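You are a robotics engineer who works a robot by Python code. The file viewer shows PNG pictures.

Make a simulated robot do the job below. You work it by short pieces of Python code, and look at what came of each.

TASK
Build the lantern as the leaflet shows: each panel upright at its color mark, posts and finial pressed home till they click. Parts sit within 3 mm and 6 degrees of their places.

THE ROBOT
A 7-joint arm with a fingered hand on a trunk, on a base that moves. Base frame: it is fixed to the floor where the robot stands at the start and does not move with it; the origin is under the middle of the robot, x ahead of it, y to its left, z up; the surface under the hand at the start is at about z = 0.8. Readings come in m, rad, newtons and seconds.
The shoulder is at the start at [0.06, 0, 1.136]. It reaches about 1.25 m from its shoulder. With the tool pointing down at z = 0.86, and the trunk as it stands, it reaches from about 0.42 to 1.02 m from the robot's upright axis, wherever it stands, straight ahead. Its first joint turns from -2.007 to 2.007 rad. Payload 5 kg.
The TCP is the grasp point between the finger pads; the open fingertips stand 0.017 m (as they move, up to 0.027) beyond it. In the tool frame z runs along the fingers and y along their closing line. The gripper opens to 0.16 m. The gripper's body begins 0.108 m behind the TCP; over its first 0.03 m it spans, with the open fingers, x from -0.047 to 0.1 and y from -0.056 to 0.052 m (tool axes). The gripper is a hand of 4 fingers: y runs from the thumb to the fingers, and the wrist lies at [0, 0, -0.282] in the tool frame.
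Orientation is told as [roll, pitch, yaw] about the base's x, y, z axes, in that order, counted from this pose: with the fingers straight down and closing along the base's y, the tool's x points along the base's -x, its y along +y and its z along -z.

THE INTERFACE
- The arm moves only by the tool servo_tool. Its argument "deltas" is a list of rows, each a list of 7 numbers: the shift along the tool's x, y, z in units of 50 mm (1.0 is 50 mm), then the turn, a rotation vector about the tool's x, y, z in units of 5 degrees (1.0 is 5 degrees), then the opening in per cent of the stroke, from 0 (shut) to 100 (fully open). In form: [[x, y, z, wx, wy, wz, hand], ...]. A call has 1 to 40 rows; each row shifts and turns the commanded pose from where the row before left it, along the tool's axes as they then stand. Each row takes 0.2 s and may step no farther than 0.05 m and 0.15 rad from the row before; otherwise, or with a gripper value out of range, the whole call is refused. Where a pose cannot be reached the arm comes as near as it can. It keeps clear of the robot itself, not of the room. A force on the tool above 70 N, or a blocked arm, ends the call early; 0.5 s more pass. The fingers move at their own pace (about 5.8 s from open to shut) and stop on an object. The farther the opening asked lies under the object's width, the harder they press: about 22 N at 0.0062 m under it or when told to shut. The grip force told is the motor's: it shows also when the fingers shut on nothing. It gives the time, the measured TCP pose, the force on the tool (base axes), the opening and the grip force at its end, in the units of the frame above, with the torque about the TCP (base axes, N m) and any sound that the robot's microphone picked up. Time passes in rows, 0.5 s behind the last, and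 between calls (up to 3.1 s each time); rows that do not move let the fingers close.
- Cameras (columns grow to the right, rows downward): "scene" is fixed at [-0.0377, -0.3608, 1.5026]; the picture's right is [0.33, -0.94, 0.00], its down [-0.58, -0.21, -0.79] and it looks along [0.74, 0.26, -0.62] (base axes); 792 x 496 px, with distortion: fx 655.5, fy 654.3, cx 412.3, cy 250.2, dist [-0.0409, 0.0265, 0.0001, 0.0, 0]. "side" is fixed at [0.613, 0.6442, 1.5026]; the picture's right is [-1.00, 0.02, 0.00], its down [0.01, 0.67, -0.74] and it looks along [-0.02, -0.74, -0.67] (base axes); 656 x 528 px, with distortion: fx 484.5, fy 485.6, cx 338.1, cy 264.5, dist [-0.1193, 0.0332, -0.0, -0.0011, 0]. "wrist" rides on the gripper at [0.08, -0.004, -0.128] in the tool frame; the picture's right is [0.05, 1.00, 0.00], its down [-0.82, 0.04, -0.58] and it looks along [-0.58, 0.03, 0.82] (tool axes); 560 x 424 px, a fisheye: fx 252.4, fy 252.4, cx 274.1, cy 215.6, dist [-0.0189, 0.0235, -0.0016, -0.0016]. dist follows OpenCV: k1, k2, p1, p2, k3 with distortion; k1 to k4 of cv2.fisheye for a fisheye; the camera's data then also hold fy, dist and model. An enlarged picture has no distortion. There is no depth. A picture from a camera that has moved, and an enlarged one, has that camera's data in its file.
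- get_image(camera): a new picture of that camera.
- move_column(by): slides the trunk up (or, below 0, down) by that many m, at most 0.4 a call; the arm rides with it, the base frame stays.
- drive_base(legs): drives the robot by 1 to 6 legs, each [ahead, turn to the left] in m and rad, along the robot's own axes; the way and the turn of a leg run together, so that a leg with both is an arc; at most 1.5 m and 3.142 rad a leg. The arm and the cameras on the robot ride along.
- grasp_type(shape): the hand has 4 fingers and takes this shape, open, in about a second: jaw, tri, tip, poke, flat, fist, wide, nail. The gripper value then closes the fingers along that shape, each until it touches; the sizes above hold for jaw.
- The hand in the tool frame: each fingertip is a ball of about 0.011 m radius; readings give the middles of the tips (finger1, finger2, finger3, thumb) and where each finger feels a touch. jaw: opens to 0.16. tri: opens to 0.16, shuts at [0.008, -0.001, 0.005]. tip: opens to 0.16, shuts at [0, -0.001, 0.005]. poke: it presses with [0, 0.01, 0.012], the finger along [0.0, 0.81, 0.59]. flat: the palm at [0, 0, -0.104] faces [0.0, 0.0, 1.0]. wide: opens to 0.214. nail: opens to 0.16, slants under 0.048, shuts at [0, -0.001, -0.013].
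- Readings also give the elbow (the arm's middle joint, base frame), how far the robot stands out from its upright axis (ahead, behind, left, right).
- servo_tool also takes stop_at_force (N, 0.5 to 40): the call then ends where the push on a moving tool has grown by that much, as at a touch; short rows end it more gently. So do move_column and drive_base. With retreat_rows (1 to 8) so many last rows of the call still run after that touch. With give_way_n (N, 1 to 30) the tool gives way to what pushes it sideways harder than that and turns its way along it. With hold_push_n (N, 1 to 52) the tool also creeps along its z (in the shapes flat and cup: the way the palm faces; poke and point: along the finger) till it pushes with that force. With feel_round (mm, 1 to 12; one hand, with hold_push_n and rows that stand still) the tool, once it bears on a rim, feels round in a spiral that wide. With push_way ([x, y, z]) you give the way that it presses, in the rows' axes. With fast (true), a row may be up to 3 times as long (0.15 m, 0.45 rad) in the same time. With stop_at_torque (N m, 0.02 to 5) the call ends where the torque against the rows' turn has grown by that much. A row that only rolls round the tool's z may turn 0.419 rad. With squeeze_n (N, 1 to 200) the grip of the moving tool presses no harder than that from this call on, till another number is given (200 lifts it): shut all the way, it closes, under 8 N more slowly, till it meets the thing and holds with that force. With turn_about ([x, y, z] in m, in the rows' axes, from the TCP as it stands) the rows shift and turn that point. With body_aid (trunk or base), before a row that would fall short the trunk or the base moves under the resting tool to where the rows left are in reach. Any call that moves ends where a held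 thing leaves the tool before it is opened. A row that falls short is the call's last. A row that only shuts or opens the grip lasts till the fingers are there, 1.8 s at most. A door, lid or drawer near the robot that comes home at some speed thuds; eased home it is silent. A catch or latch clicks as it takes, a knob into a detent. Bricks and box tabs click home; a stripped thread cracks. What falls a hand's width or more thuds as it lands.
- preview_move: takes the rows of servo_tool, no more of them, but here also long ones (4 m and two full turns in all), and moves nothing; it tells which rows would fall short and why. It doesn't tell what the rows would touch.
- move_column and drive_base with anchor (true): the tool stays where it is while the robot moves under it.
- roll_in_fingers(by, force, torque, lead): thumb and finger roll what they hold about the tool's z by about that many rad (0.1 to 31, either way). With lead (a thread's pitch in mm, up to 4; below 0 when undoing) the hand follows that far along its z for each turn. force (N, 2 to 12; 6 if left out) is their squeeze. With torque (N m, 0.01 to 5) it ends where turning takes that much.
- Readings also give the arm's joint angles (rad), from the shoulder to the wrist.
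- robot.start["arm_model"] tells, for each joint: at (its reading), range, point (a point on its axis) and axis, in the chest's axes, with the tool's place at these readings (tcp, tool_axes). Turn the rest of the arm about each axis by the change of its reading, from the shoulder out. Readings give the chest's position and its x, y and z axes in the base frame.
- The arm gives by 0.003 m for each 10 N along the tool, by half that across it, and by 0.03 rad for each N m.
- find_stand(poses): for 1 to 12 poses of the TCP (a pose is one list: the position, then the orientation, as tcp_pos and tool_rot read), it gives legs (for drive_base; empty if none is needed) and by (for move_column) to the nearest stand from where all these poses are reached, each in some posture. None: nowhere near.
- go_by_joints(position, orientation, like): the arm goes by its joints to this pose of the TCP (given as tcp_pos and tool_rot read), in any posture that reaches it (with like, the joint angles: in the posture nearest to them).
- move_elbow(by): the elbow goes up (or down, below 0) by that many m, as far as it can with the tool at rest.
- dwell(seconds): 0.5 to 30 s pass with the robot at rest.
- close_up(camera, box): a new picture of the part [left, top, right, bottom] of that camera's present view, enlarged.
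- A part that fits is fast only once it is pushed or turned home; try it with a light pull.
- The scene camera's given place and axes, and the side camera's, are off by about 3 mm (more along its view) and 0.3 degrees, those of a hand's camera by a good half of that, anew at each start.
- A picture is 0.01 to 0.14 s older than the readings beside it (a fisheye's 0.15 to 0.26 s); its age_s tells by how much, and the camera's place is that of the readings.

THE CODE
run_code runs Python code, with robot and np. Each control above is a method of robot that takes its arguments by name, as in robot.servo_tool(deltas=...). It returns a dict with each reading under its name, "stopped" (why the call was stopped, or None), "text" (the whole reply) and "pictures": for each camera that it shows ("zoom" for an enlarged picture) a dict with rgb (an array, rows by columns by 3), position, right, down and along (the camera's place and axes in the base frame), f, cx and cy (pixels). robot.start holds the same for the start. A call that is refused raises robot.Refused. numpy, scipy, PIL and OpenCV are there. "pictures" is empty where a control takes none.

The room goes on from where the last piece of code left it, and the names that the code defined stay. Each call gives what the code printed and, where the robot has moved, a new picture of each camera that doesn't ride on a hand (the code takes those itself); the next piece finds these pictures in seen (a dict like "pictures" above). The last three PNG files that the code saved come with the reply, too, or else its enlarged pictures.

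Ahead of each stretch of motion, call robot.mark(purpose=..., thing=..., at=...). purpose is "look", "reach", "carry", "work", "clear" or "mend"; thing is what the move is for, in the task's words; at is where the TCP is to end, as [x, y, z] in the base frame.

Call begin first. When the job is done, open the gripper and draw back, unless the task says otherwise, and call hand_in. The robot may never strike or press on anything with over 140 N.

Request:
begin()

```text
The code runs in /workdir/runs/start0.
time_s: 0.0
tcp_pos: [0.4646, -0.4378, 1.0403]
tool_rot: [-0.001, 0.0, -0.002]
contact_force: [0.1, -0.3, 0.4]
wrist_torque: [0.03, 0.01, -0.02]
grip_width: 0.1603
grasp_force: 0.0
shape: jaw
fingertips: [[0.0302, 0.09, 0.0069], [-0.0001, 0.0904, 0.0069], [-0.0302, 0.0901, 0.0071], [0.0, -0.0922, 0.0036]]
joint angles: [1.237, 0.401, 0.504, 1.915, -0.246, 0.887, -2.18]
elbow: [0.1543, -0.2096, 1.5819]
trunk travel left (down, up): [-0.491, 0.499]
robot x, y, heading: [0.0025, -0.0022, 0.002]
stands out: [0.532, 0.31, 0.35, 0.546]
chest position: [0.0005, 0.0007, 1.1344]
chest axes: [[1.0, 0.0, 0.0], [0.0, 1.0, 0.0001], [0.0, -0.0001, 1.0]]
at 0 s; pictures: scene, side
```

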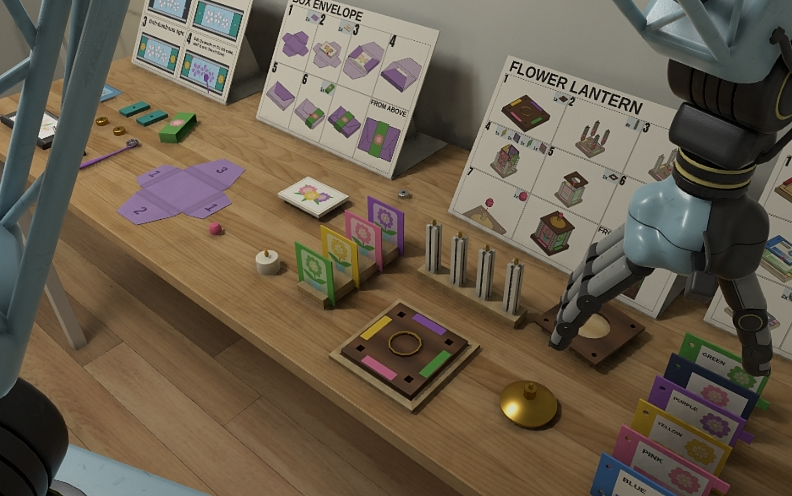

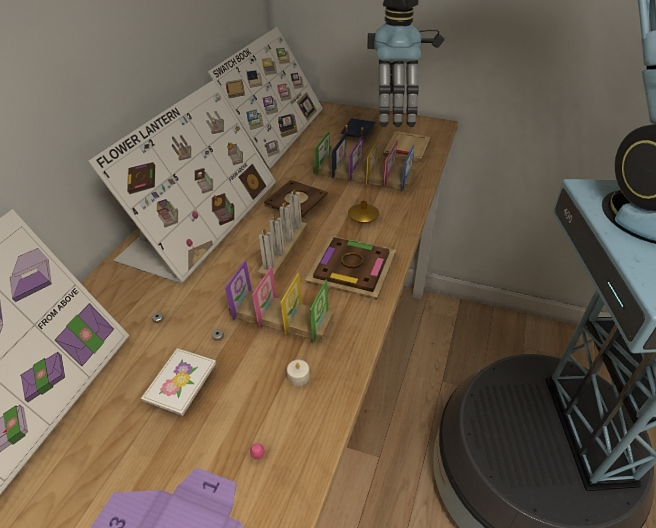

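```python
from PIL import Image
import cv2, json
print(robot.start.keys())
print(robot.start['arm_model'])
def save(p,name):
    Image.fromarray(np.asarray(p['rgb']).astype(np.uint8)).save(name)
r=robot.close_up(camera='scene',box=[440,45,700,305]); print(r['text']); p=r['pictures']['zoom']; print({k:v for k,v in p.items() if k!='rgb'}, p['rgb'].shape); save(p,'a.png')
r=robot.close_up(camera='side',box=[80,70,290,290]); save(r['pictures']['zoom'],'b.png')
r=robot.get_image(camera='wrist'); save(r['pictures']['wrist'],'c.png')
```

```text
dict_keys(['stopped', 'text', 'time_s', 'tcp_pos', 'tool_rot', 'contact_force', 'wrist_torque', 'grip_width', 'grasp_force', 'shape', 'fingertips', 'joint angles', 'elbow', 'trunk travel left (down, up)', 'robot x, y, heading', 'stands out', 'chest position', 'chest axes', 'pictures', 'arm_model'])
{'at': [1.23674, 0.40212, 0.50492, 1.91375, -0.24592, 0.88628, -2.17939], 'range': [[-1.95477, 1.95477], [-0.31416, 2.70526], [-2.56563, 2.56563], [0.03491, 2.56563], [-2.86234, 2.86234], [-2.00713, 2.00713], [-3.00197, 3.00197]], 'point': [[0.06, 0.0001, -0.0999], [0.06, 0.0001, 0.0001], [0.0792, -0.0552, 0.1379], [0.1551, -0.2104, 0.4447], [0.2646, -0.2995, 0.384], [0.4639, -0.4383, 0.186], [0.4639, -0.4383, 0.116]], 'axis': [[0.0, -0.0001, -1.0], [0.9447, 0.328, 0.0], [0.1283, -0.3696, 0.9203], [0.6809, 0.7076, 0.1892], [0.636, -0.443, -0.6319], [0.5719, 0.8203, 0.0005], [0.0006, 0.0002, -1.0]], 'slides': [False, False, False, False, False, False, False], 'tcp': [0.4641, -0.4382, -0.0958], 'tool_axes': [[-1.0, 0.0003, -0.0006], [0.0003, 1.0, 0.0002], [0.0006, 0.0002, -1.0]]}
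1.90 times; it has an f, cx and cy of its own
{'position': array([-0.0377, -0.3608,  1.5026]), 'right': array([ 0.3329, -0.943 ,  0.    ]), 'down': array([-0.5824, -0.2056, -0.7864]), 'along': array([ 0.7416,  0.2618, -0.6177]), 'f': 1242.3, 'cx': 94.3, 'cy': 393.3, 'age_s': 0.027} (498, 792, 3)
at 0 s; pictures: a.png, b.png, c.png
```

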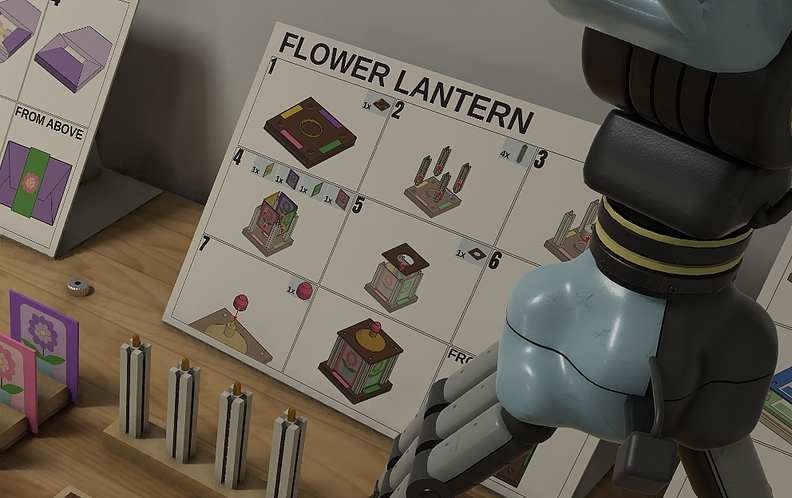

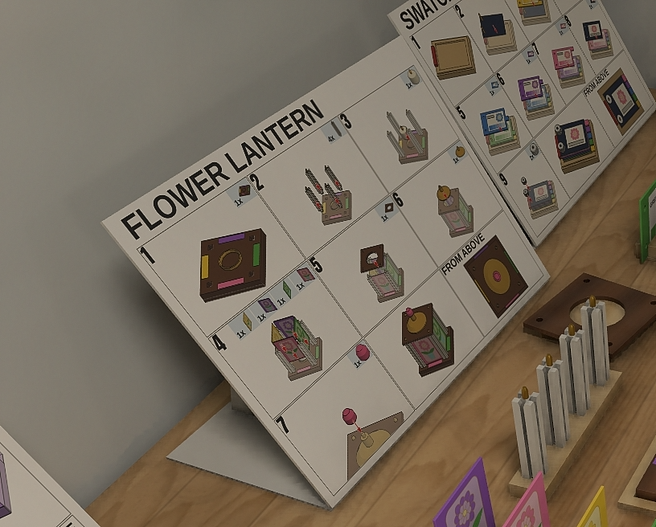

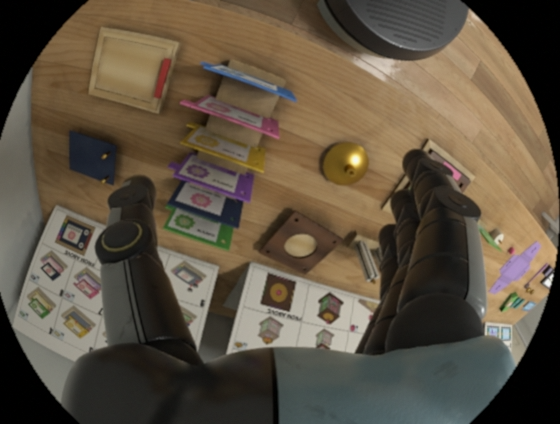

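```python
def zoom(cam,box,name=None):
    r=robot.close_up(camera=cam,box=[float(b) for b in box]); p=r['pictures']['zoom']
    if name: save(p,name)
    return p
zoom('scene',[490,70,622,153],'a.png');zoom('scene',[470,125,602,208],'b.png');zoom('scene',[455,180,587,263],'c.png')
```

```text
at 0 s; pictures: a.png, b.png, c.png
```

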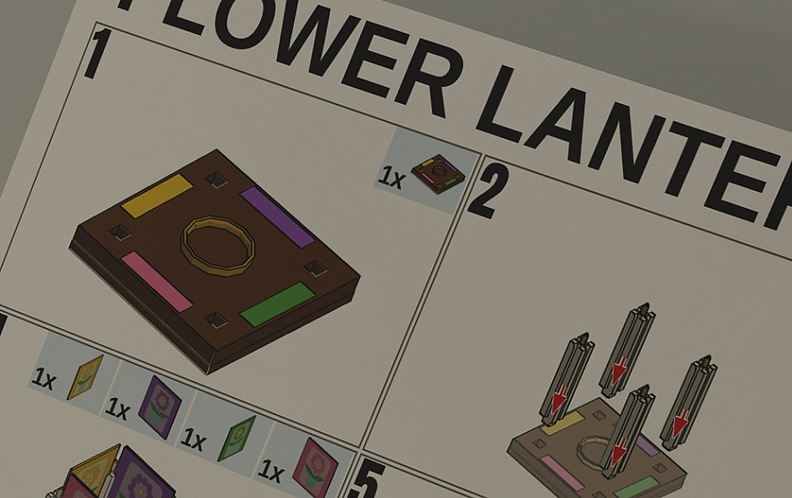

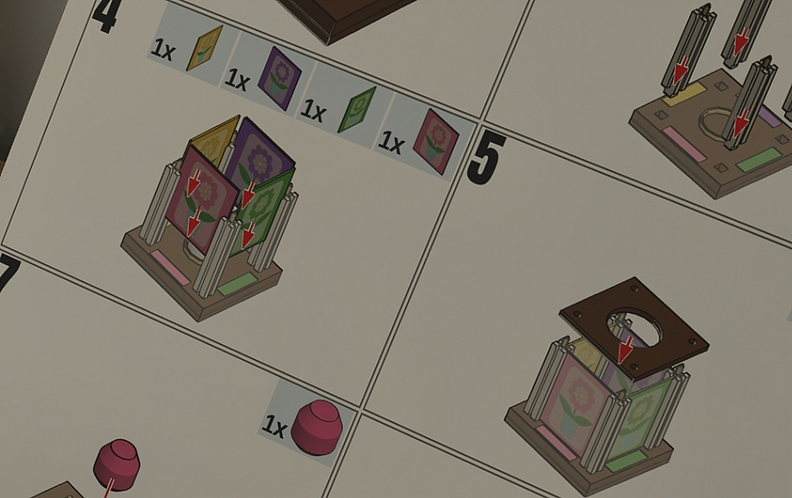

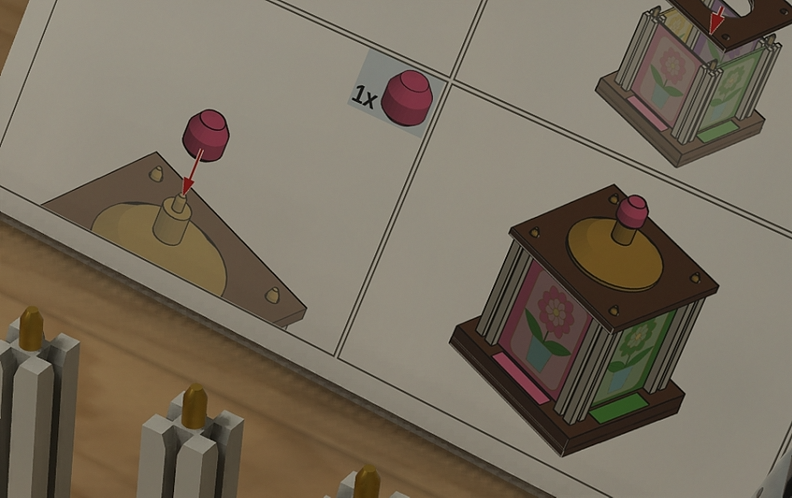

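```python
zoom('side',[160,80,260,160],'a.png');zoom('side',[185,125,285,205],'b.png');zoom('scene',[570,100,690,185],'c.png')
```

```text
at 0 s; pictures: a.png, b.png, c.png
```

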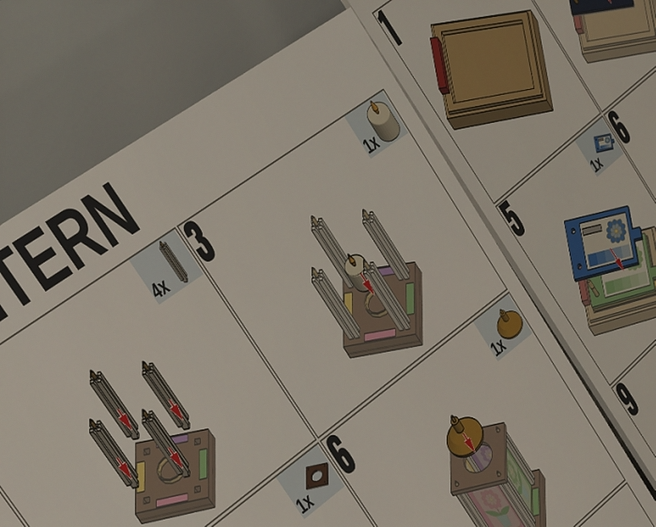

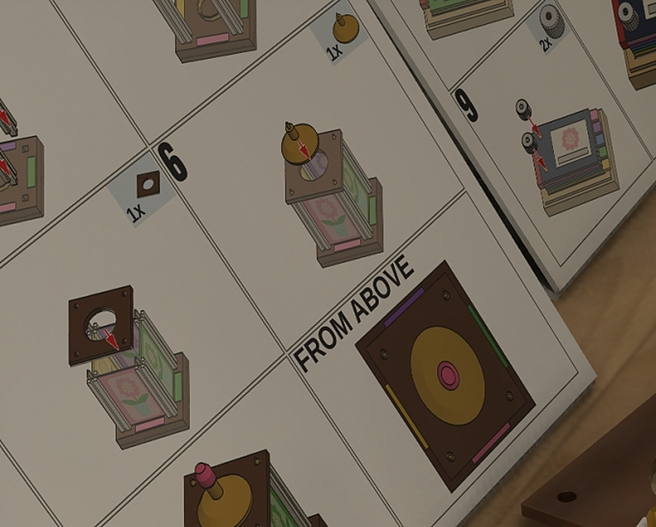

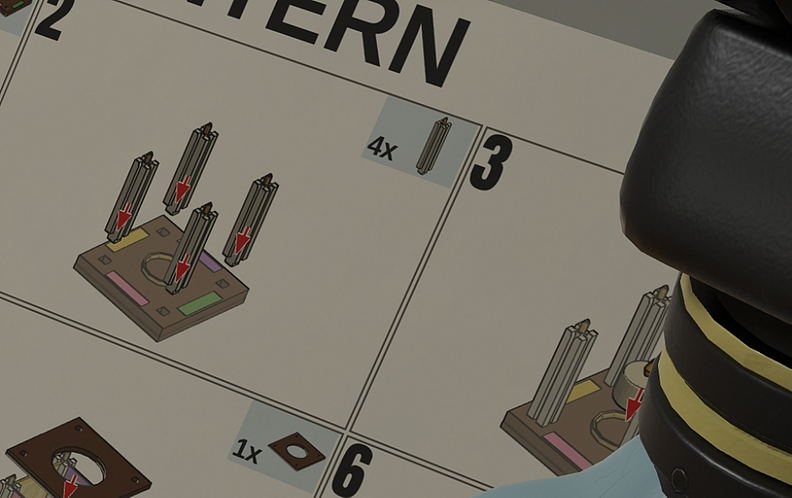

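```python
Z={}
Z['base_s']=zoom('scene',[315,295,495,415],'a.png');Z['posts_s']=zoom('scene',[390,210,570,335],'b.png');Z['pan_s']=zoom('scene',[250,190,440,315],'c.png')
for k in Z: print(k,{a:b for a,b in Z[k].items() if a in('f','cx','cy')})
```

```text
base_s {'f': 2703.7, 'cx': 426.2, 'cy': -185.3}
posts_s {'f': 2599.5, 'cx': 126.6, 'cy': 160.1}
pan_s {'f': 2599.5, 'cx': 663.7, 'cy': 239.9}
at 0 s; pictures: a.png, b.png, c.png
```

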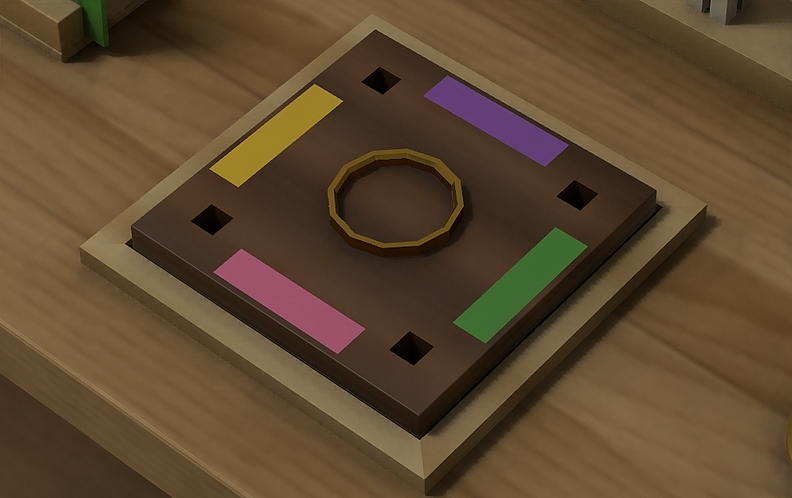

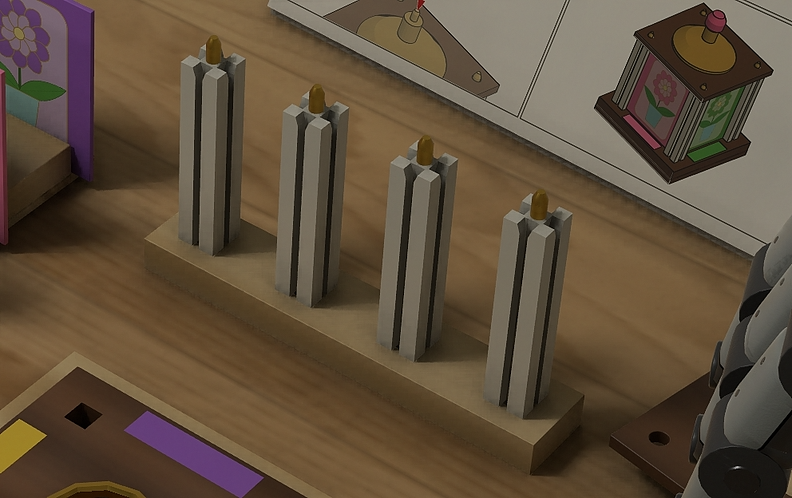

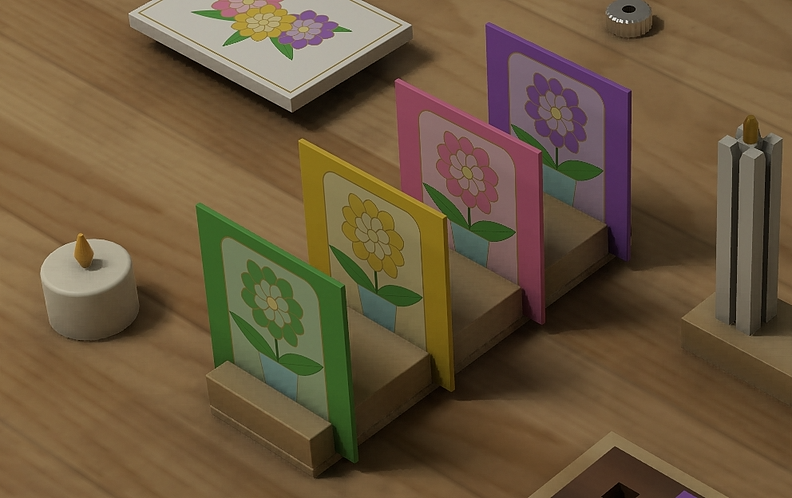

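```python
Z['base_d']=zoom('side',[295,220,405,308],'a.png');Z['posts_d']=zoom('side',[225,175,350,280],'b.png');Z['pan_d']=zoom('side',[218,252,342,352],'c.png')
for k in Z: print(k,{a:b for a,b in Z[k].items() if a in('f','cx','cy')})
```

```text
base_s {'f': 2703.7, 'cx': 426.2, 'cy': -185.3}
posts_s {'f': 2599.5, 'cx': 126.6, 'cy': 160.1}
pan_s {'f': 2599.5, 'cx': 663.7, 'cy': 239.9}
base_d {'f': 2880.6, 'cx': 256.7, 'cy': 266.6}
posts_d {'f': 2417.2, 'cx': 583.0, 'cy': 449.9}
pan_d {'f': 2534.7, 'cx': 635.0, 'cy': 65.4}
at 0 s; pictures: a.png, b.png, c.png
```

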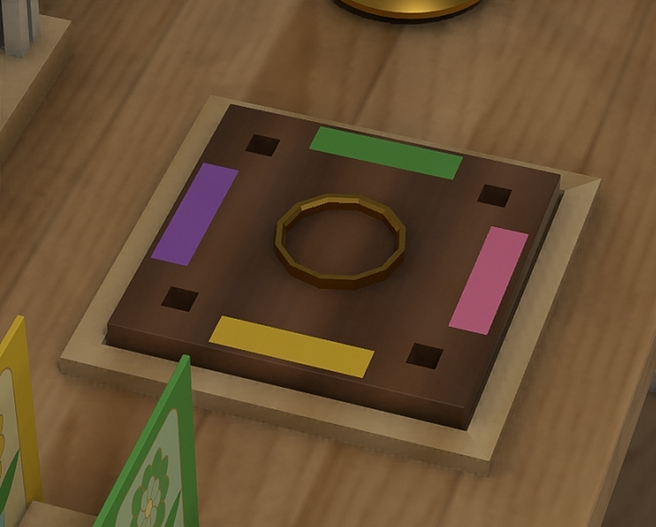

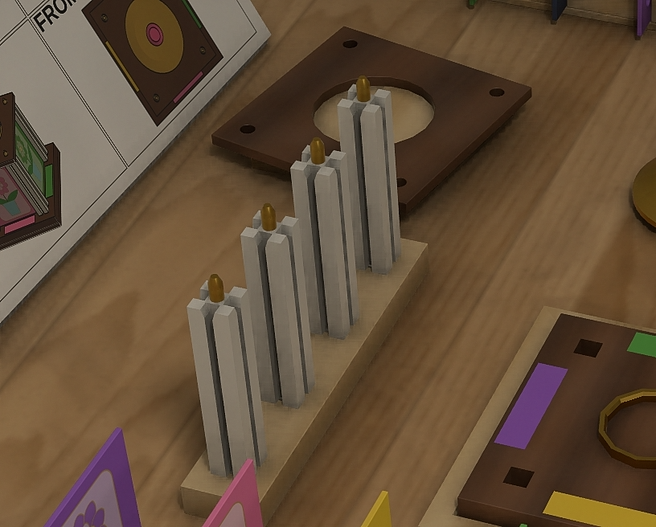

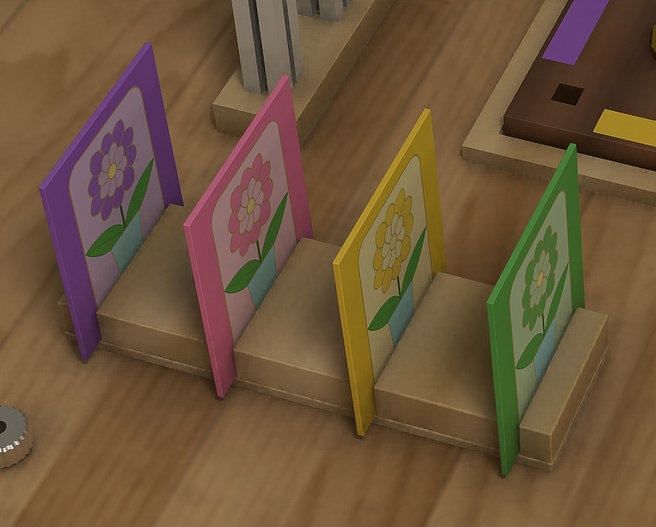

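```python
Z['dome_s']=zoom('scene',[465,362,597,445],'a.png');Z['top_s']=zoom('scene',[525,290,657,373],'b.png');Z['fin_s']=zoom('scene',[180,205,312,288],'c.png')
```

```text
at 0 s; pictures: a.png, b.png, c.png
```

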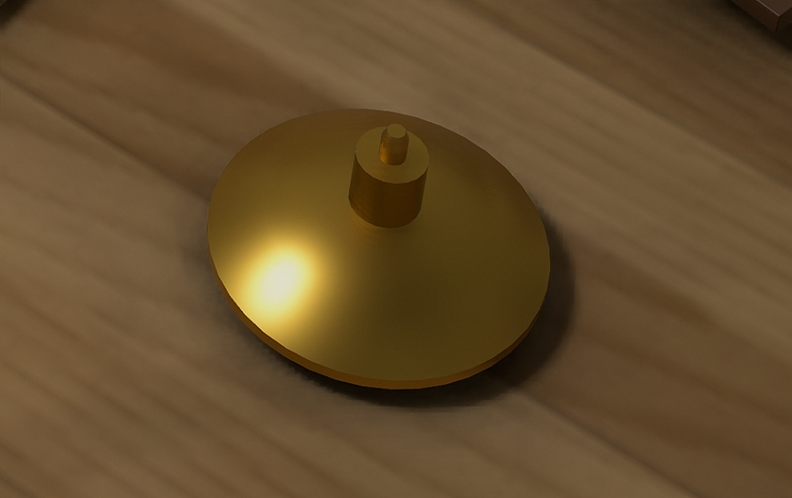

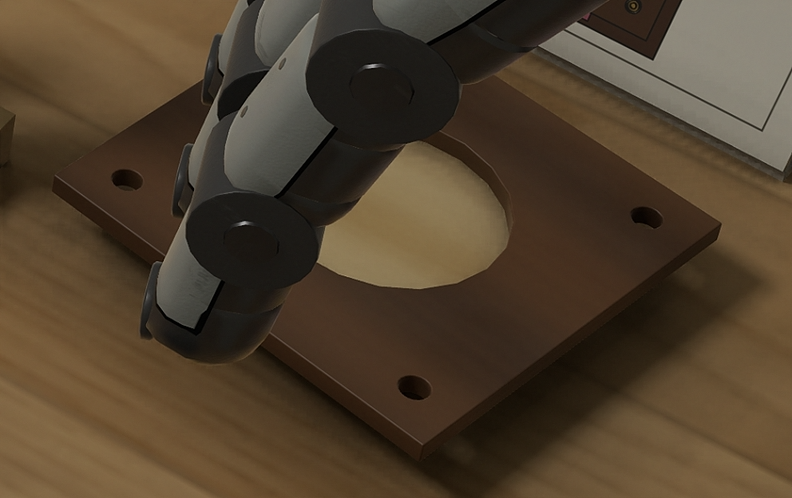

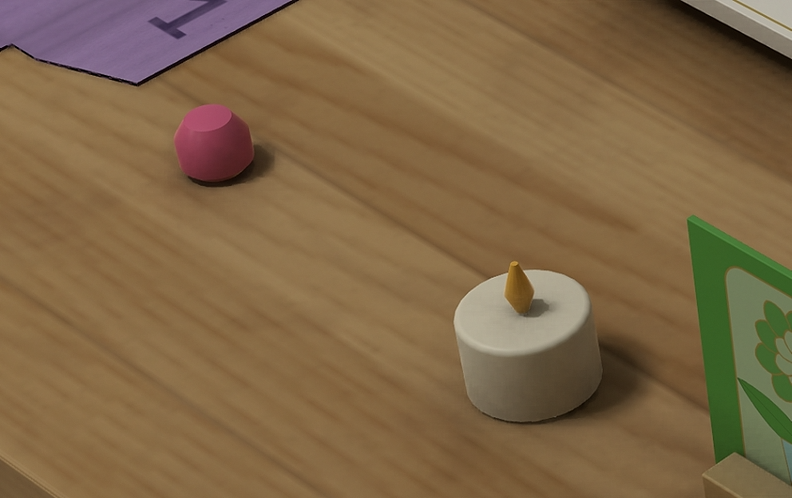

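```python
Z['dome_d']=zoom('side',[308,168,418,256],'a.png');Z['top_d']=zoom('side',[241,155,351,243],'b.png');Z['fin_d']=zoom('side',[205,350,355,470],'c.png')
```

```text
at 0 s; pictures: a.png, b.png, c.png
```

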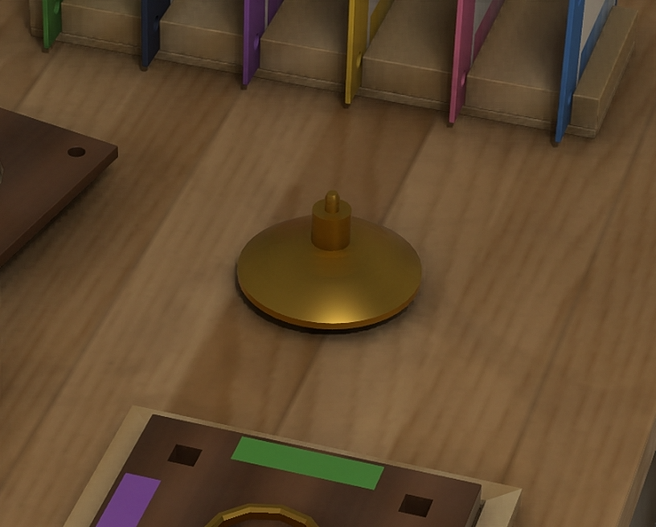

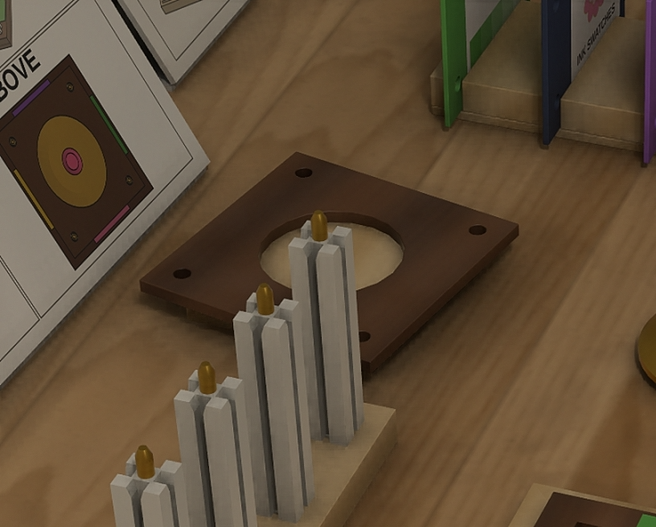

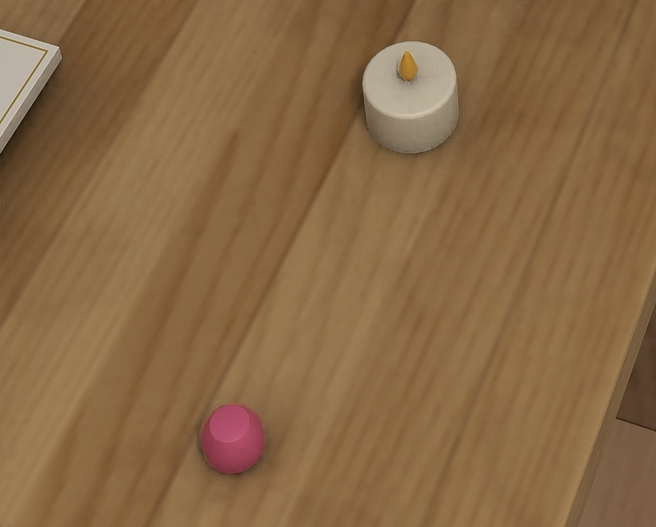

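```python
from scipy.spatial.transform import Rotation as Rot
from scipy.optimize import least_squares
np.set_printoptions(precision=4,suppress=True,linewidth=160)
def camR(p):
    R=np.stack([p['right'],p['down'],p['along']],1).astype(float)
    U,_,V=np.linalg.svd(R); return U@V
def ray(p,uv):
    d=camR(p)@np.array([(uv[0]-p['cx'])/p['f'],(uv[1]-p['cy'])/p['f'],1]); return np.array(p['position'],float),d/np.linalg.norm(d)
def tri_rays(rs):
    A=np.zeros((3,3));b=np.zeros(3)
    for o,d in rs:
        M=np.eye(3)-np.outer(d,d);A+=M;b+=M@o
    x=np.linalg.solve(A,b)
    return x,[np.linalg.norm(np.cross(x-o,d))*1000 for o,d in rs]
pairs={
'cYP':('base_s',(376,30),'base_d',(108,323)),
'cPG':('base_s',(657,190),'base_d',(231,104)),
'cGK':('base_s',(420,417),'base_d',(560,175)),
'cKY':('base_s',(132,225),'base_d',(467,408)),
'hYP':('base_s',(381,80),'base_d',(179.5,299)),
'hPG':('base_s',(578,195),'base_d',(262.5,145)),
'hGK':('base_s',(412,348),'base_d',(494.5,195.5)),
'hKY':('base_s',(212,219),'base_d',(424.5,356)),
'p1':('posts_s',(213,36),'posts_d',(215,275)),
'p2':('posts_s',(317,85),'posts_d',(267,204)),
'p3':('posts_s',(426,136),'posts_d',(317,139)),
'p4':('posts_s',(540,190),'posts_d',(363,76)),
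'gL':('pan_s',(198,204),'pan_d',(491,304)),
'gR':('pan_s',(343,287),'pan_d',(573,145)),
'yL':('pan_s',(301,140),'pan_d',(337,264)),
'yR':('pan_s',(445,216),'pan_d',(428,109)),
'kL':('pan_s',(397,80),'pan_d',(188,226)),
'kR':('pan_s',(540,151),'pan_d',(287,75)),
'vL':('pan_s',(488,23),'pan_d',(43,189)),
'vR':('pan_s',(629,90),'pan_d',(149,42)),
'flame':('fin_s',(514,263),'fin_d',(407,52)),
'fin':('fin_s',(210,118),'fin_d',(229,423)),
'domepin':('dome_s',(396,130),'dome_d',(332,194)),
'th1':('top_s',(127,180),'top_d',(362,336)),
'th2':('top_s',(414,387),'top_d',(478,230)),
'th3':('top_s',(646,216),'top_d',(304,173)),
'tc2':('top_s',(423,445),'top_d',(518,224)),
'tc3':('top_s',(721,224),'top_d',(296,152)),
}
P={}
for k,(a,ua,b,ub) in pairs.items():
    x,e=tri_rays([ray(Z[a],ua),ray(Z[b],ub)]);P[k]=x;print(k,x,np.round(e[0],2))
print(robot.start['pictures']['scene'].keys())
```

```text
cYP [ 0.6535 -0.0924  0.8124] 6.28
cPG [ 0.6087 -0.2135  0.8124] 6.58
cGK [ 0.4877 -0.1685  0.8121] 6.28
cKY [ 0.5319 -0.0469  0.8132] 6.8
hYP [ 0.6285 -0.1036  0.8129] 6.26
hPG [ 0.5972 -0.1882  0.8127] 6.4
hGK [ 0.513  -0.1566  0.8129] 6.36
hKY [ 0.5442 -0.0721  0.8132] 6.25
p1 [ 0.746  -0.1159  0.9134] 5.94
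p2 [ 0.7289 -0.1629  0.9132] 5.92
p3 [ 0.7114 -0.2095  0.9131] 6.33
p4 [ 0.6938 -0.2562  0.9135] 6.13
gL [0.6524 0.0787 0.8887] 6.17
gR [0.6252 0.0042 0.8885] 6.06
yL [0.7039 0.0592 0.8885] 6.15
yR [ 0.6765 -0.0151  0.889 ] 6.23
kL [0.7554 0.0401 0.8883] 6.15
kR [ 0.7278 -0.0343  0.8891] 6.22
vL [0.8072 0.0209 0.8881] 6.26
vR [ 0.7795 -0.0533  0.889 ] 6.07
flame [0.6753 0.151  0.8385] 5.93
fin [0.7342 0.2916 0.8138] 6.07
domepin [ 0.5347 -0.3173  0.8412] 6.55
th1 [ 0.6852 -0.3127  0.8154] 6.58
th2 [ 0.6383 -0.389   0.8153] 6.79
th3 [ 0.715  -0.4361  0.8152] 6.97
tc2 [ 0.621  -0.3934  0.815 ] 6.63
tc3 [ 0.7193 -0.454   0.8145] 6.75
dict_keys(['position', 'right', 'down', 'along', 'f', 'cx', 'cy', 'fy', 'dist', 'model', 'age_s', 'rgb'])
at 0 s; pictures: none, as the robot has not moved
```

```python
r=robot.get_image(camera='wrist'); print(r['text']); print({k:v for k,v in r['pictures']['wrist'].items() if k!='rgb'}); print(r.keys())
Z['w0_top']=zoom('wrist',[252,205,348,278],'a.png');Z['w0_dome']=zoom('wrist',[297,127,393,200],'b.png');Z['w0_sw']=zoom('wrist',[75,20,200,120],'c.png')
for k in ['w0_top','w0_dome','w0_sw']: print({a:b for a,b in Z[k].items() if a!='rgb'})
```

```text
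taken
{'position': array([ 0.3832, -0.442 ,  1.1689]), 'right': array([-0.0516,  0.9987,  0.001 ]), 'down': array([0.8147, 0.0414, 0.5784]), 'along': array([ 0.5776,  0.0307, -0.8157]), 'f': 252.4, 'cx': 274.1, 'cy': 215.6, 'fy': 252.4, 'dist': array([-0.0189,  0.0235, -0.0016, -0.0016]), 'model': 'fisheye', 'age_s': 0.169}
dict_keys(['stopped', 'text', 'taken', 'pictures'])
{'position': array([ 0.3832, -0.442 ,  1.1689]), 'right': array([-0.0516,  0.9987,  0.001 ]), 'down': array([0.8147, 0.0414, 0.5784]), 'along': array([ 0.5776,  0.0307, -0.8157]), 'f': 1404.3, 'cx': 126.0, 'cy': 127.1, 'age_s': 0.169}
{'position': array([ 0.3832, -0.442 ,  1.1689]), 'right': array([-0.0516,  0.9987,  0.001 ]), 'down': array([0.8147, 0.0414, 0.5784]), 'along': array([ 0.5776,  0.0307, -0.8157]), 'f': 1256.3, 'cx': -114.4, 'cy': 570.1, 'age_s': 0.169}
{'position': array([ 0.3832, -0.442 ,  1.1689]), 'right': array([-0.0516,  0.9987,  0.001 ]), 'down': array([0.8147, 0.0414, 0.5784]), 'along': array([ 0.5776,  0.0307, -0.8157]), 'f': 517.8, 'cx': 725.4, 'cy': 742.9, 'age_s': 0.169}
at 0 s; pictures: a.png, b.png, c.png
```

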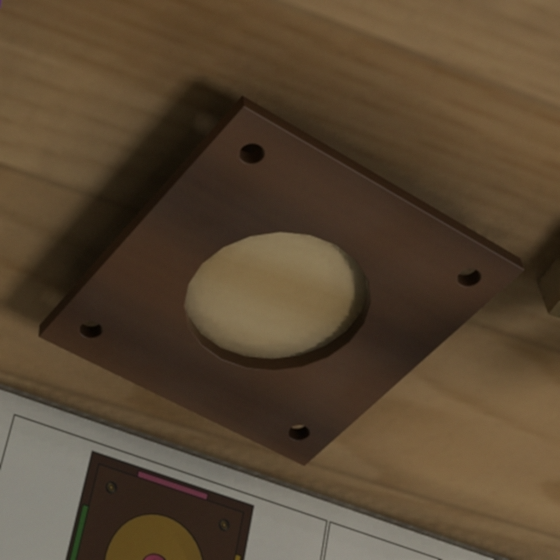

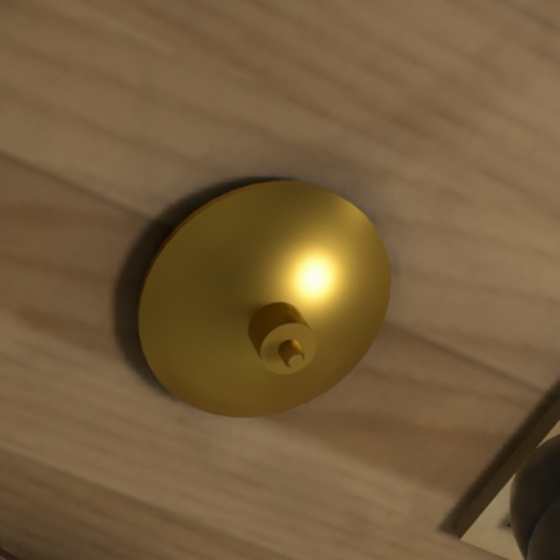

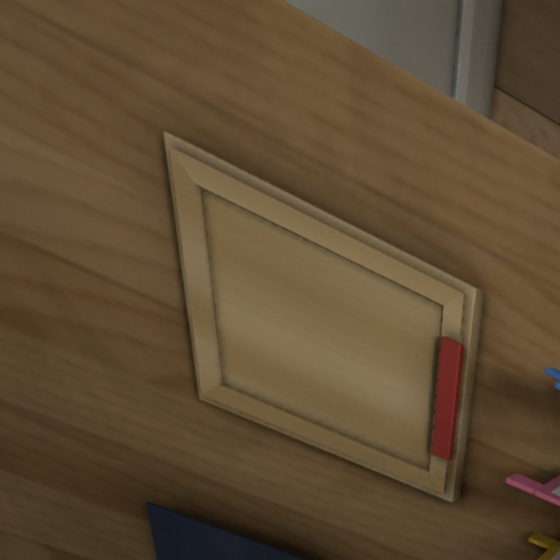

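```python
from scipy.ndimage import map_coordinates, gaussian_filter
def edge_pts(img,a,b,w=4,n=None,trim=0.15):
    a=np.array(a,float);b=np.array(b,float);L=np.linalg.norm(b-a);t=(b-a)/L;nn=np.array([-t[1],t[0]])
    n=n or max(6,int(L/2));out=[]
    ss=np.arange(-w,w+.01,0.25)
    for f in np.linspace(trim,1-trim,n):
        c=a+f*(b-a);q=c[None]+ss[:,None]*nn
        v=np.stack([map_coordinates(img[...,k],[q[:,1],q[:,0]],order=1,mode='nearest') for k in range(3)],1)
        g=np.linalg.norm(np.gradient(v,axis=0),axis=1);i=g.argmax()
        m=(np.abs(ss-ss[i])<=1.5);gg=np.clip(g[m]-0.4*g[i],0,None)
        out.append(c+nn*(ss[m]*gg).sum()/gg.sum())
    return np.array(out)
def fitline(q):
    l=cv2.fitLine(q.astype(np.float32),cv2.DIST_HUBER,0.3,0.01,0.01).ravel();n=np.array([-l[1],l[0]],float);return np.r_[n,-n@l[2:]]
def smooth(p): return gaussian_filter(np.asarray(p['rgb'],float),(0.8,0.8,0))
def refine_poly(p,cs,w=4):
    img=smooth(p);cs=np.array(cs,float);n=len(cs)
    for it in range(2):
        ls=[fitline(edge_pts(img,cs[i],cs[(i+1)%n],w if it==0 else 3)) for i in range(n)]
        new=[]
        for i in range(n):
            x=np.cross(ls[i-1],ls[i]);new.append(x[:2]/x[2])
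        cs=np.array(new)
    return cs
OBS=[] # (point, picture key, uv, sigma px)
CAM={k:('scene' if k.endswith('_s') else 'side' if k.endswith('_d') else k.split('_')[0]) for k in Z}
for k,(a,ua,b,ub) in pairs.items():
    if k[0]=='h': continue
    OBS+= [(k,a,np.array(ua,float),1.2),(k,b,np.array(ub,float),1.2)]
polys={
'Y':([(318,84),(343,101),(237,187),(210,169)],[(208,341),(224,316),(375,351),(363,377)]),
'V':([(447,76),(569,145),(546,166),(424,95)],[(151,258),(204,163),(238,170),(186,265)]),
'G':([(587,246),(486,343),(453,323),(556,227)],[(321,127),(462,156),(453,179),(309,149)]),
'K':([(339,353),(214,272),(241,249),(365,329)],[(528,234),(487,334),(449,326),(492,227)]),
'HYP':([(380,67),(401,79),(382,94),(361,82)],[(161,306),(171,287),(198,293),(189,312)]),
'HPG':([(576,181),(599,194),(580,210),(557,197)],[(245,151),(254,135),(280,140),(272,156)]),
'HGK':([(410,331),(433,346),(413,365),(390,350)],[(477,202),(484,184),(512,189),(505,207)]),
'HKY':([(212,205),(233,218),(212,235),(191,221)],[(406,362),(413,343),(443,350),(435,369)]),
}
for k,(a,b) in polys.items():
    ra=refine_poly(Z['base_s'],a);rb=refine_poly(Z['base_d'],b)
    print(k,np.abs(ra-a).max().round(1),np.abs(rb-b).max().round(1))
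    for i in range(4):
        s=0.4 if k[0]!='H' else 0.8
        OBS+=[(k+str(i),'base_s',ra[i],s),(k+str(i),'base_d',rb[i],s)]
for k,pk,uv in [('th1','w0_top',(469.5,278)),('th2','w0_top',(252,153.5)),('th3','w0_top',(91,330)),('tc2','w0_top',(245,104)),('tc3','w0_top',(40,337)),('th4','w0_top',(299,432)),('th4','top_d',(182,273.5)),('tc4','w0_top',(305,465)),('tc4','top_d',(140,281)),('tc1','w0_top',(523,268)),('tc1','top_s',(54,177)),('domepin','w0_dome',(295,360))]:
    OBS.append((k,pk,np.array(uv,float),1.2))
LEVEL=[[k+str(i) for k in 'YVGK' for i in range(4)],[k+str(i) for k in polys if k[0]=='H' for i in range(4)],['p1','p2','p3','p4'],['gL','gR','yL','yR','kL','kR','vL','vR'],['th1','th2','th3','th4','tc1','tc2','tc3','tc4']]
DIST=[]
CORR={}
def cam_pose(p,c,corr=None):
    corr=CORR if corr is None else corr
    R=camR(p);o=np.array(p['position'],float)
    keys=[c] if c in('scene','side') else ['mount',c]
    for k in keys:
        if k in corr:
            d=corr[k];o=o+R@d[:3];R=R@Rot.from_rotvec(d[3:]).as_matrix()
    return o,R
def proj_oR(p,o,R,X):
    q=(np.asarray(X,float)-o)@R
    return np.stack([p['cx']+p['f']*q[...,0]/q[...,2],p['cy']+p['f']*q[...,1]/q[...,2]],-1)
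def proj(k,X): return proj_oR(Z[k],*cam_pose(Z[k],CAM[k]),X)
def rayk(k,uv):
    p=Z[k];o,R=cam_pose(p,CAM[k]);d=R@np.array([(uv[0]-p['cx'])/p['f'],(uv[1]-p['cy'])/p['f'],1]);return o,d/np.linalg.norm(d)
def onz(k,uv,z):
    o,d=rayk(k,uv);return o+d*(z-o[2])/d[2]
def tri(*a): return tri_rays([rayk(k,uv) for k,uv in a])
def bundle(verbose=True):
    global CORR
    names=sorted({o[0] for o in OBS});names=[n for n in names if len({CAM[o[1]] for o in OBS if o[0]==n})>1];ix={n:i for i,n in enumerate(names)}
    obs=[o for o in OBS if o[0] in ix]
    cams=['scene','side','mount']+sorted({CAM[o[1]] for o in obs}-{'scene','side'})
    sig={'scene':[.003,.003,.005]+[.0052]*3,'side':[.003,.003,.005]+[.0052]*3,'mount':[.0017,.0017,.0025]+[.003]*3}
    S=np.concatenate([sig.get(c,[.0004]*3+[.0012]*3) for c in cams])
    X0=np.array([tri(*[(o[1],o[2]) for o in obs if o[0]==n])[0] for n in names])
    g={}
    for o in obs: g.setdefault(o[1],[]).append(o)
    G={k:(np.array([ix[o[0]] for o in v]),np.array([o[2] for o in v]),np.array([o[3] for o in v])) for k,v in g.items()}
    nc=6*len(cams)
    def f(x):
        corr={c:x[6*i:6*i+6] for i,c in enumerate(cams)};X=x[nc:].reshape(-1,3);r=[]
        for k,(ii,uv,s) in G.items():
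            r.append(((proj_oR(Z[k],*cam_pose(Z[k],CAM[k],corr),X[ii])-uv)/s[:,None]).ravel())
        r.append(x[:nc]/S)
        for L in LEVEL:
            z=X[[ix[n] for n in L if n in ix],2];r.append((z-z.mean())/0.00015)
        for a,b,d,s in DIST: r.append([(np.linalg.norm(X[ix[a]]-X[ix[b]])-d)/s])
        return np.concatenate(r)
    x0=np.r_[np.concatenate([CORR.get(c,np.zeros(6)) for c in cams]),X0.ravel()]
    s=least_squares(f,x0,x_scale=0.001,loss='soft_l1',f_scale=2.5)
    CORR={c:s.x[6*i:6*i+6] for i,c in enumerate(cams)};X=s.x[nc:].reshape(-1,3)
    for n in names:P[n]=X[ix[n]]
    cov=np.linalg.inv(s.jac.T@s.jac);sd=np.sqrt(np.diag(cov))
    if verbose:
        for i,c in enumerate(cams): print(c,(CORR[c][:3]*1000).round(2),np.degrees(CORR[c][3:]).round(3))
        for k,(ii,uv,sg) in G.items(): print(k,'rms',np.sqrt(((proj(k,X[ii])-uv)**2).mean()).round(2),end='; ')
        print('\nsd of Y0 mm',sd[nc+3*ix['Y0']:nc+3*ix['Y0']+3]*1000)
bundle()
def summary():
    global H
    H={k:np.mean([P['H'+k+str(i)] for i in range(4)],0) for k in ['YP','PG','GK','KY']}
    ks=list(H)
    for i,k in enumerate(ks):
        d=H[ks[(i+1)%4]]-H[k];print(k,H[k],np.linalg.norm(d).round(4),np.degrees(np.arctan2(d[1],d[0])).round(2),'hole',np.mean([np.linalg.norm(P['H'+k+str(j)]-P['H'+k+str((j+1)%4)]) for j in range(4)]).round(4))
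    for k in pairs:
        if k[0]!='h':print(k,P[k])
summary()
```

```text
Y 3.9 2.6
V 1.5 1.2
G 1.0 4.1
K 1.8 1.4
HYP 0.8 1.2
HPG 2.0 1.5
HGK 1.3 1.0
HKY 1.3 1.0
scene [-0.98  3.8  -2.58] [ 0.111 -0.223  0.018]
side [-1.28 -3.56 -1.68] [ 0.188 -0.14   0.066]
mount [0.54 0.35 1.14] [0.061 0.067 0.03 ]
w0 [0.03 0.02 0.03] [0.01  0.011 0.005]
base_s rms 0.3; base_d rms 0.35; posts_s rms 0.24; posts_d rms 0.38; pan_s rms 0.63; pan_d rms 0.54; fin_s rms 0.1; fin_d rms 0.13; dome_s rms 0.64; dome_d rms 0.53; top_s rms 0.48; top_d rms 0.65; w0_top rms 0.56; w0_dome rms 0.56; 
sd of Y0 mm [2.0558 1.9302 2.7071]
YP [ 0.6277 -0.1032  0.8168] 0.0898 -110.25 hole 0.0105
PG [ 0.5966 -0.1875  0.8168] 0.0898 159.87 hole 0.0105
GK [ 0.5123 -0.1566  0.8168] 0.0899 69.77 hole 0.0105
KY [ 0.5433 -0.0723  0.8168] 0.0899 -20.14 hole 0.0105
cYP [ 0.6528 -0.0919  0.8164]
cPG [ 0.6082 -0.2131  0.8163]
cGK [ 0.4869 -0.1687  0.8158]
cKY [ 0.531  -0.0472  0.8168]
p1 [ 0.7455 -0.1148  0.9171]
p2 [ 0.7284 -0.1618  0.9171]
p3 [ 0.711  -0.2085  0.9171]
p4 [ 0.6936 -0.2552  0.9171]
gL [0.6514 0.0791 0.8925]
gR [0.6242 0.0046 0.8925]
yL [0.7029 0.06   0.8925]
yR [ 0.6757 -0.0145  0.8926]
kL [0.7544 0.0412 0.8925]
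kR [ 0.7272 -0.0334  0.8926]
vL [0.8061 0.0222 0.8925]
vR [ 0.7789 -0.0522  0.8926]
flame [0.6741 0.1513 0.8424]
fin [0.7327 0.2919 0.8179]
domepin [ 0.5343 -0.3171  0.845 ]
th1 [ 0.6853 -0.3117  0.8192]
th2 [ 0.6384 -0.3883  0.8192]
th3 [ 0.7152 -0.4351  0.8192]
tc2 [ 0.6206 -0.3925  0.8192]
tc3 [ 0.7191 -0.4526  0.8191]
at 0 s; pictures: none, as the robot has not moved
```

```python
R0=np.diag([-1.,1,-1])
def Rof(rpy): return Rot.from_euler('xyz',rpy).as_matrix()@R0
def Ryaw(deg): return Rof([0,0,np.radians(deg)])
def rpy(R): return Rot.from_matrix(R@R0.T).as_euler('xyz')
last=robot.start
cmd=[np.array(last['tcp_pos'],float),Rof(last['tool_rot']),160.]
def mkrows(poses,start=None):
    p,R,_=start or cmd;rows=[]
    for q,Q,g in poses:
        rows.append([*(R.T@(q-p)/0.05),*(np.degrees(Rot.from_matrix(R.T@Q).as_rotvec())/5),float(np.clip(g/1.6,0,100))]);p,R=q,Q
    return [[float(a) for a in r] for r in rows]
def ease(t): return t*t*(3-2*t)
def path(pts,R=None,g=None,n=None,rad=0.03,vmax=0.035,rot_span=(0,1),g_span=(0,1),start=None):
    """flowing path through corner points (rounded), turning and opening on the way"""
    p0,Ra,g0=start or cmd;R=Ra if R is None else R;g=g0 if g is None else g
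    pts=[p0]+[np.array(q,float) for q in pts];dense=[pts[0]]
    for i in range(1,len(pts)-1):
        a,b,c=pts[i-1:i+2];la=np.linalg.norm(b-a);lc=np.linalg.norm(c-b)
        ra=min(rad,la*(1 if i==1 else .5));rc=min(rad,lc*(1 if i==len(pts)-2 else .5))
        s=b+(a-b)/la*ra;e=b+(c-b)/lc*rc
        for t in np.linspace(0,1,15):dense.append((1-t)**2*s+2*t*(1-t)*b+t*t*e)
    dense.append(pts[-1]);dense=np.array(dense);S=np.r_[0,np.cumsum(np.linalg.norm(np.diff(dense,axis=0),axis=1))]
    rv=Rot.from_matrix(Ra.T@R).as_rotvec()
    n=max(n or 0,2,int(np.ceil(1.5*S[-1]/vmax)),int(np.ceil(1.5*np.linalg.norm(rv)/0.14/(rot_span[1]-rot_span[0]))))
    out=[]
    for i in range(1,n+1):
        t=i/n;s=ease(t)*S[-1];q=np.array([np.interp(s,S,dense[:,k]) for k in range(3)])
        tr=ease(np.clip((t-rot_span[0])/(rot_span[1]-rot_span[0]),0,1));tg=np.clip((t-g_span[0])/(g_span[1]-g_span[0]),0,1)
        out.append((q,Ra@Rot.from_rotvec(rv*tr).as_matrix(),g0+(g-g0)*tg))
    return out
LOG=[]
def run(poses,show=True,**kw):
    global last,cmd
    r=robot.servo_tool(deltas=mkrows(poses),**kw);last=r;cmd=list(poses[-1])
    e=(np.array(r['tcp_pos'])-cmd[0])*1000;er=np.degrees(Rot.from_matrix(Rof(r['tool_rot'])@cmd[1].T).as_rotvec())
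    LOG.append((cmd,{k:v for k,v in r.items() if k!='pictures'}))
    if show: print('\n'.join(l for l in r['text'].split('\n') if not l.startswith(('trunk','robot x','stands','chest','elbow','shape'))))
    print('meas-cmd mm',e.round(1),'deg',er.round(2),'stopped:',r['stopped'])
    return r
def sync():
    global cmd
    cmd=[np.array(last['tcp_pos'],float),Rof(last['tool_rot']),cmd[2]]
def still(n,g=None): return [(cmd[0],cmd[1],cmd[2] if g is None else g)]*n
YAW=-20.2
U=np.array([np.cos(np.radians(YAW)),np.sin(np.radians(YAW)),0]);V=np.array([-U[1],U[0],0]);W=np.array([0,0,1.])
C=np.mean(list(H.values()),0)
def uvw(x): return np.array([(x-C)@U,(x-C)@V,x[2]-C[2]])*1000
FULL={c:robot.start['pictures'][c] for c in('scene','side')}
def full_uv(p,c,X):
    o,R=cam_pose(p,c);q=(np.asarray(X,float)-o)@R;K=np.array([[p['f'],0,p['cx']],[0,p['fy'],p['cy']],[0,0,1.]])
    if p.get('model')=='fisheye': return cv2.fisheye.projectPoints(q.reshape(1,-1,3),np.zeros(3),np.zeros(3),K,np.array(p['dist'],float))[0].reshape(-1,2)
    return cv2.projectPoints(q.reshape(-1,3),np.zeros(3),np.zeros(3),K,np.array(p['dist'],float))[0].reshape(-1,2)
def look(key,c,X,mag=6,name=None):
    cam=c if c in FULL else 'wrist'
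    p=FULL[c] if c in FULL else robot.get_image(camera='wrist')['pictures']['wrist']
    h,w=p['rgb'].shape[:2];u,v=full_uv(p,c,X)[0]
    if cam=='wrist': h2=w
    else: h2=h
    bw,bh=w/mag/2,h2/mag/2;u=np.clip(u,bw,w-bw);v=np.clip(v,bh,h-bh)
    Z[key]=zoom(cam,[u-bw,v-bh,u+bw,v+bh],name);CAM[key]=c;return Z[key]
def rayfull(c,uv):
    p=FULL[c];K=np.array([[p['f'],0,p['cx']],[0,p['fy'],p['cy']],[0,0,1.]]);x=cv2.undistortPoints(np.array([[uv]],float),K,np.array(p['dist'],float)).ravel()
    o,R=cam_pose(p,c);d=R@np.r_[x,1];return o,d/np.linalg.norm(d)
for a,b in [((447,211),(180,283)),((510,56),(91,160))]:
    x,e=tri_rays([rayfull('scene',a),rayfull('side',b)]);print('leaflet',x,uvw(x),e)
for k in ['p1','p2','p3','p4','gL','gR','vL','vR','flame','fin','domepin','th1','th2','th3','th4']:print(k,uvw(P[k]).round(1))
tgt=P['p4']+[0,0,0.05]
ps=path([tgt+[0,0,0.04],tgt],R=Ryaw(YAW-90),g=45,n=22,rad=0.08)
r=robot.preview_move(deltas=mkrows(ps));print(r)
look('a','scene',P['p4']-[0,0,.04],6,'a.png');look('b','side',P['p1']-[0,0,.04],6,'b.png');
```

```text
leaflet [ 0.9318 -0.082   0.8044] [323.006  169.9024 -12.3887] [np.float64(1.1316751058529269), np.float64(1.1316751058526557)]
leaflet [ 1.0622 -0.1485  1.0642] [468.3733 152.5043 247.3566] [np.float64(0.08506260642369703), np.float64(0.08506260642395772)]
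p1 [159.5  74.8 100.3]
p2 [159.7  24.8 100.3]
p3 [159.4 -25.  100.2]
p4 [159.3 -74.9 100.3]
gL [  4.2 224.3  75.7]
gR [  4.4 144.9  75.7]
vL [169.1 224.4  75.7]
vR [169.2 145.   75.8]
flame [  0.6 299.9  25.5]
fin [  7.1 452.1   1.1]
domepin [  31.2 -188.    28.2]
th1 [ 171.  -130.8    2.4]
th2 [ 153.4 -218.9    2.4]
th3 [ 241.7 -236.2    2.4]
th4 [ 259.  -148.3    2.3]
{'stopped': None, 'text': 'every row is in reach\nfingertips at the last pose, as now bent (base frame): [[0.788, -0.258, 0.96], [0.778, -0.286, 0.96], [0.767, -0.314, 0.96], [0.607, -0.224, 0.963]]', 'every row is in reach': '', 'fingertips at the last pose, as now bent (base frame)': [[0.788, -0.258, 0.96], [0.778, -0.286, 0.96], [0.767, -0.314, 0.96], [0.607, -0.224, 0.963]], 'pictures': {}}
at 0 s; pictures: scene, side, a.png, b.png
```

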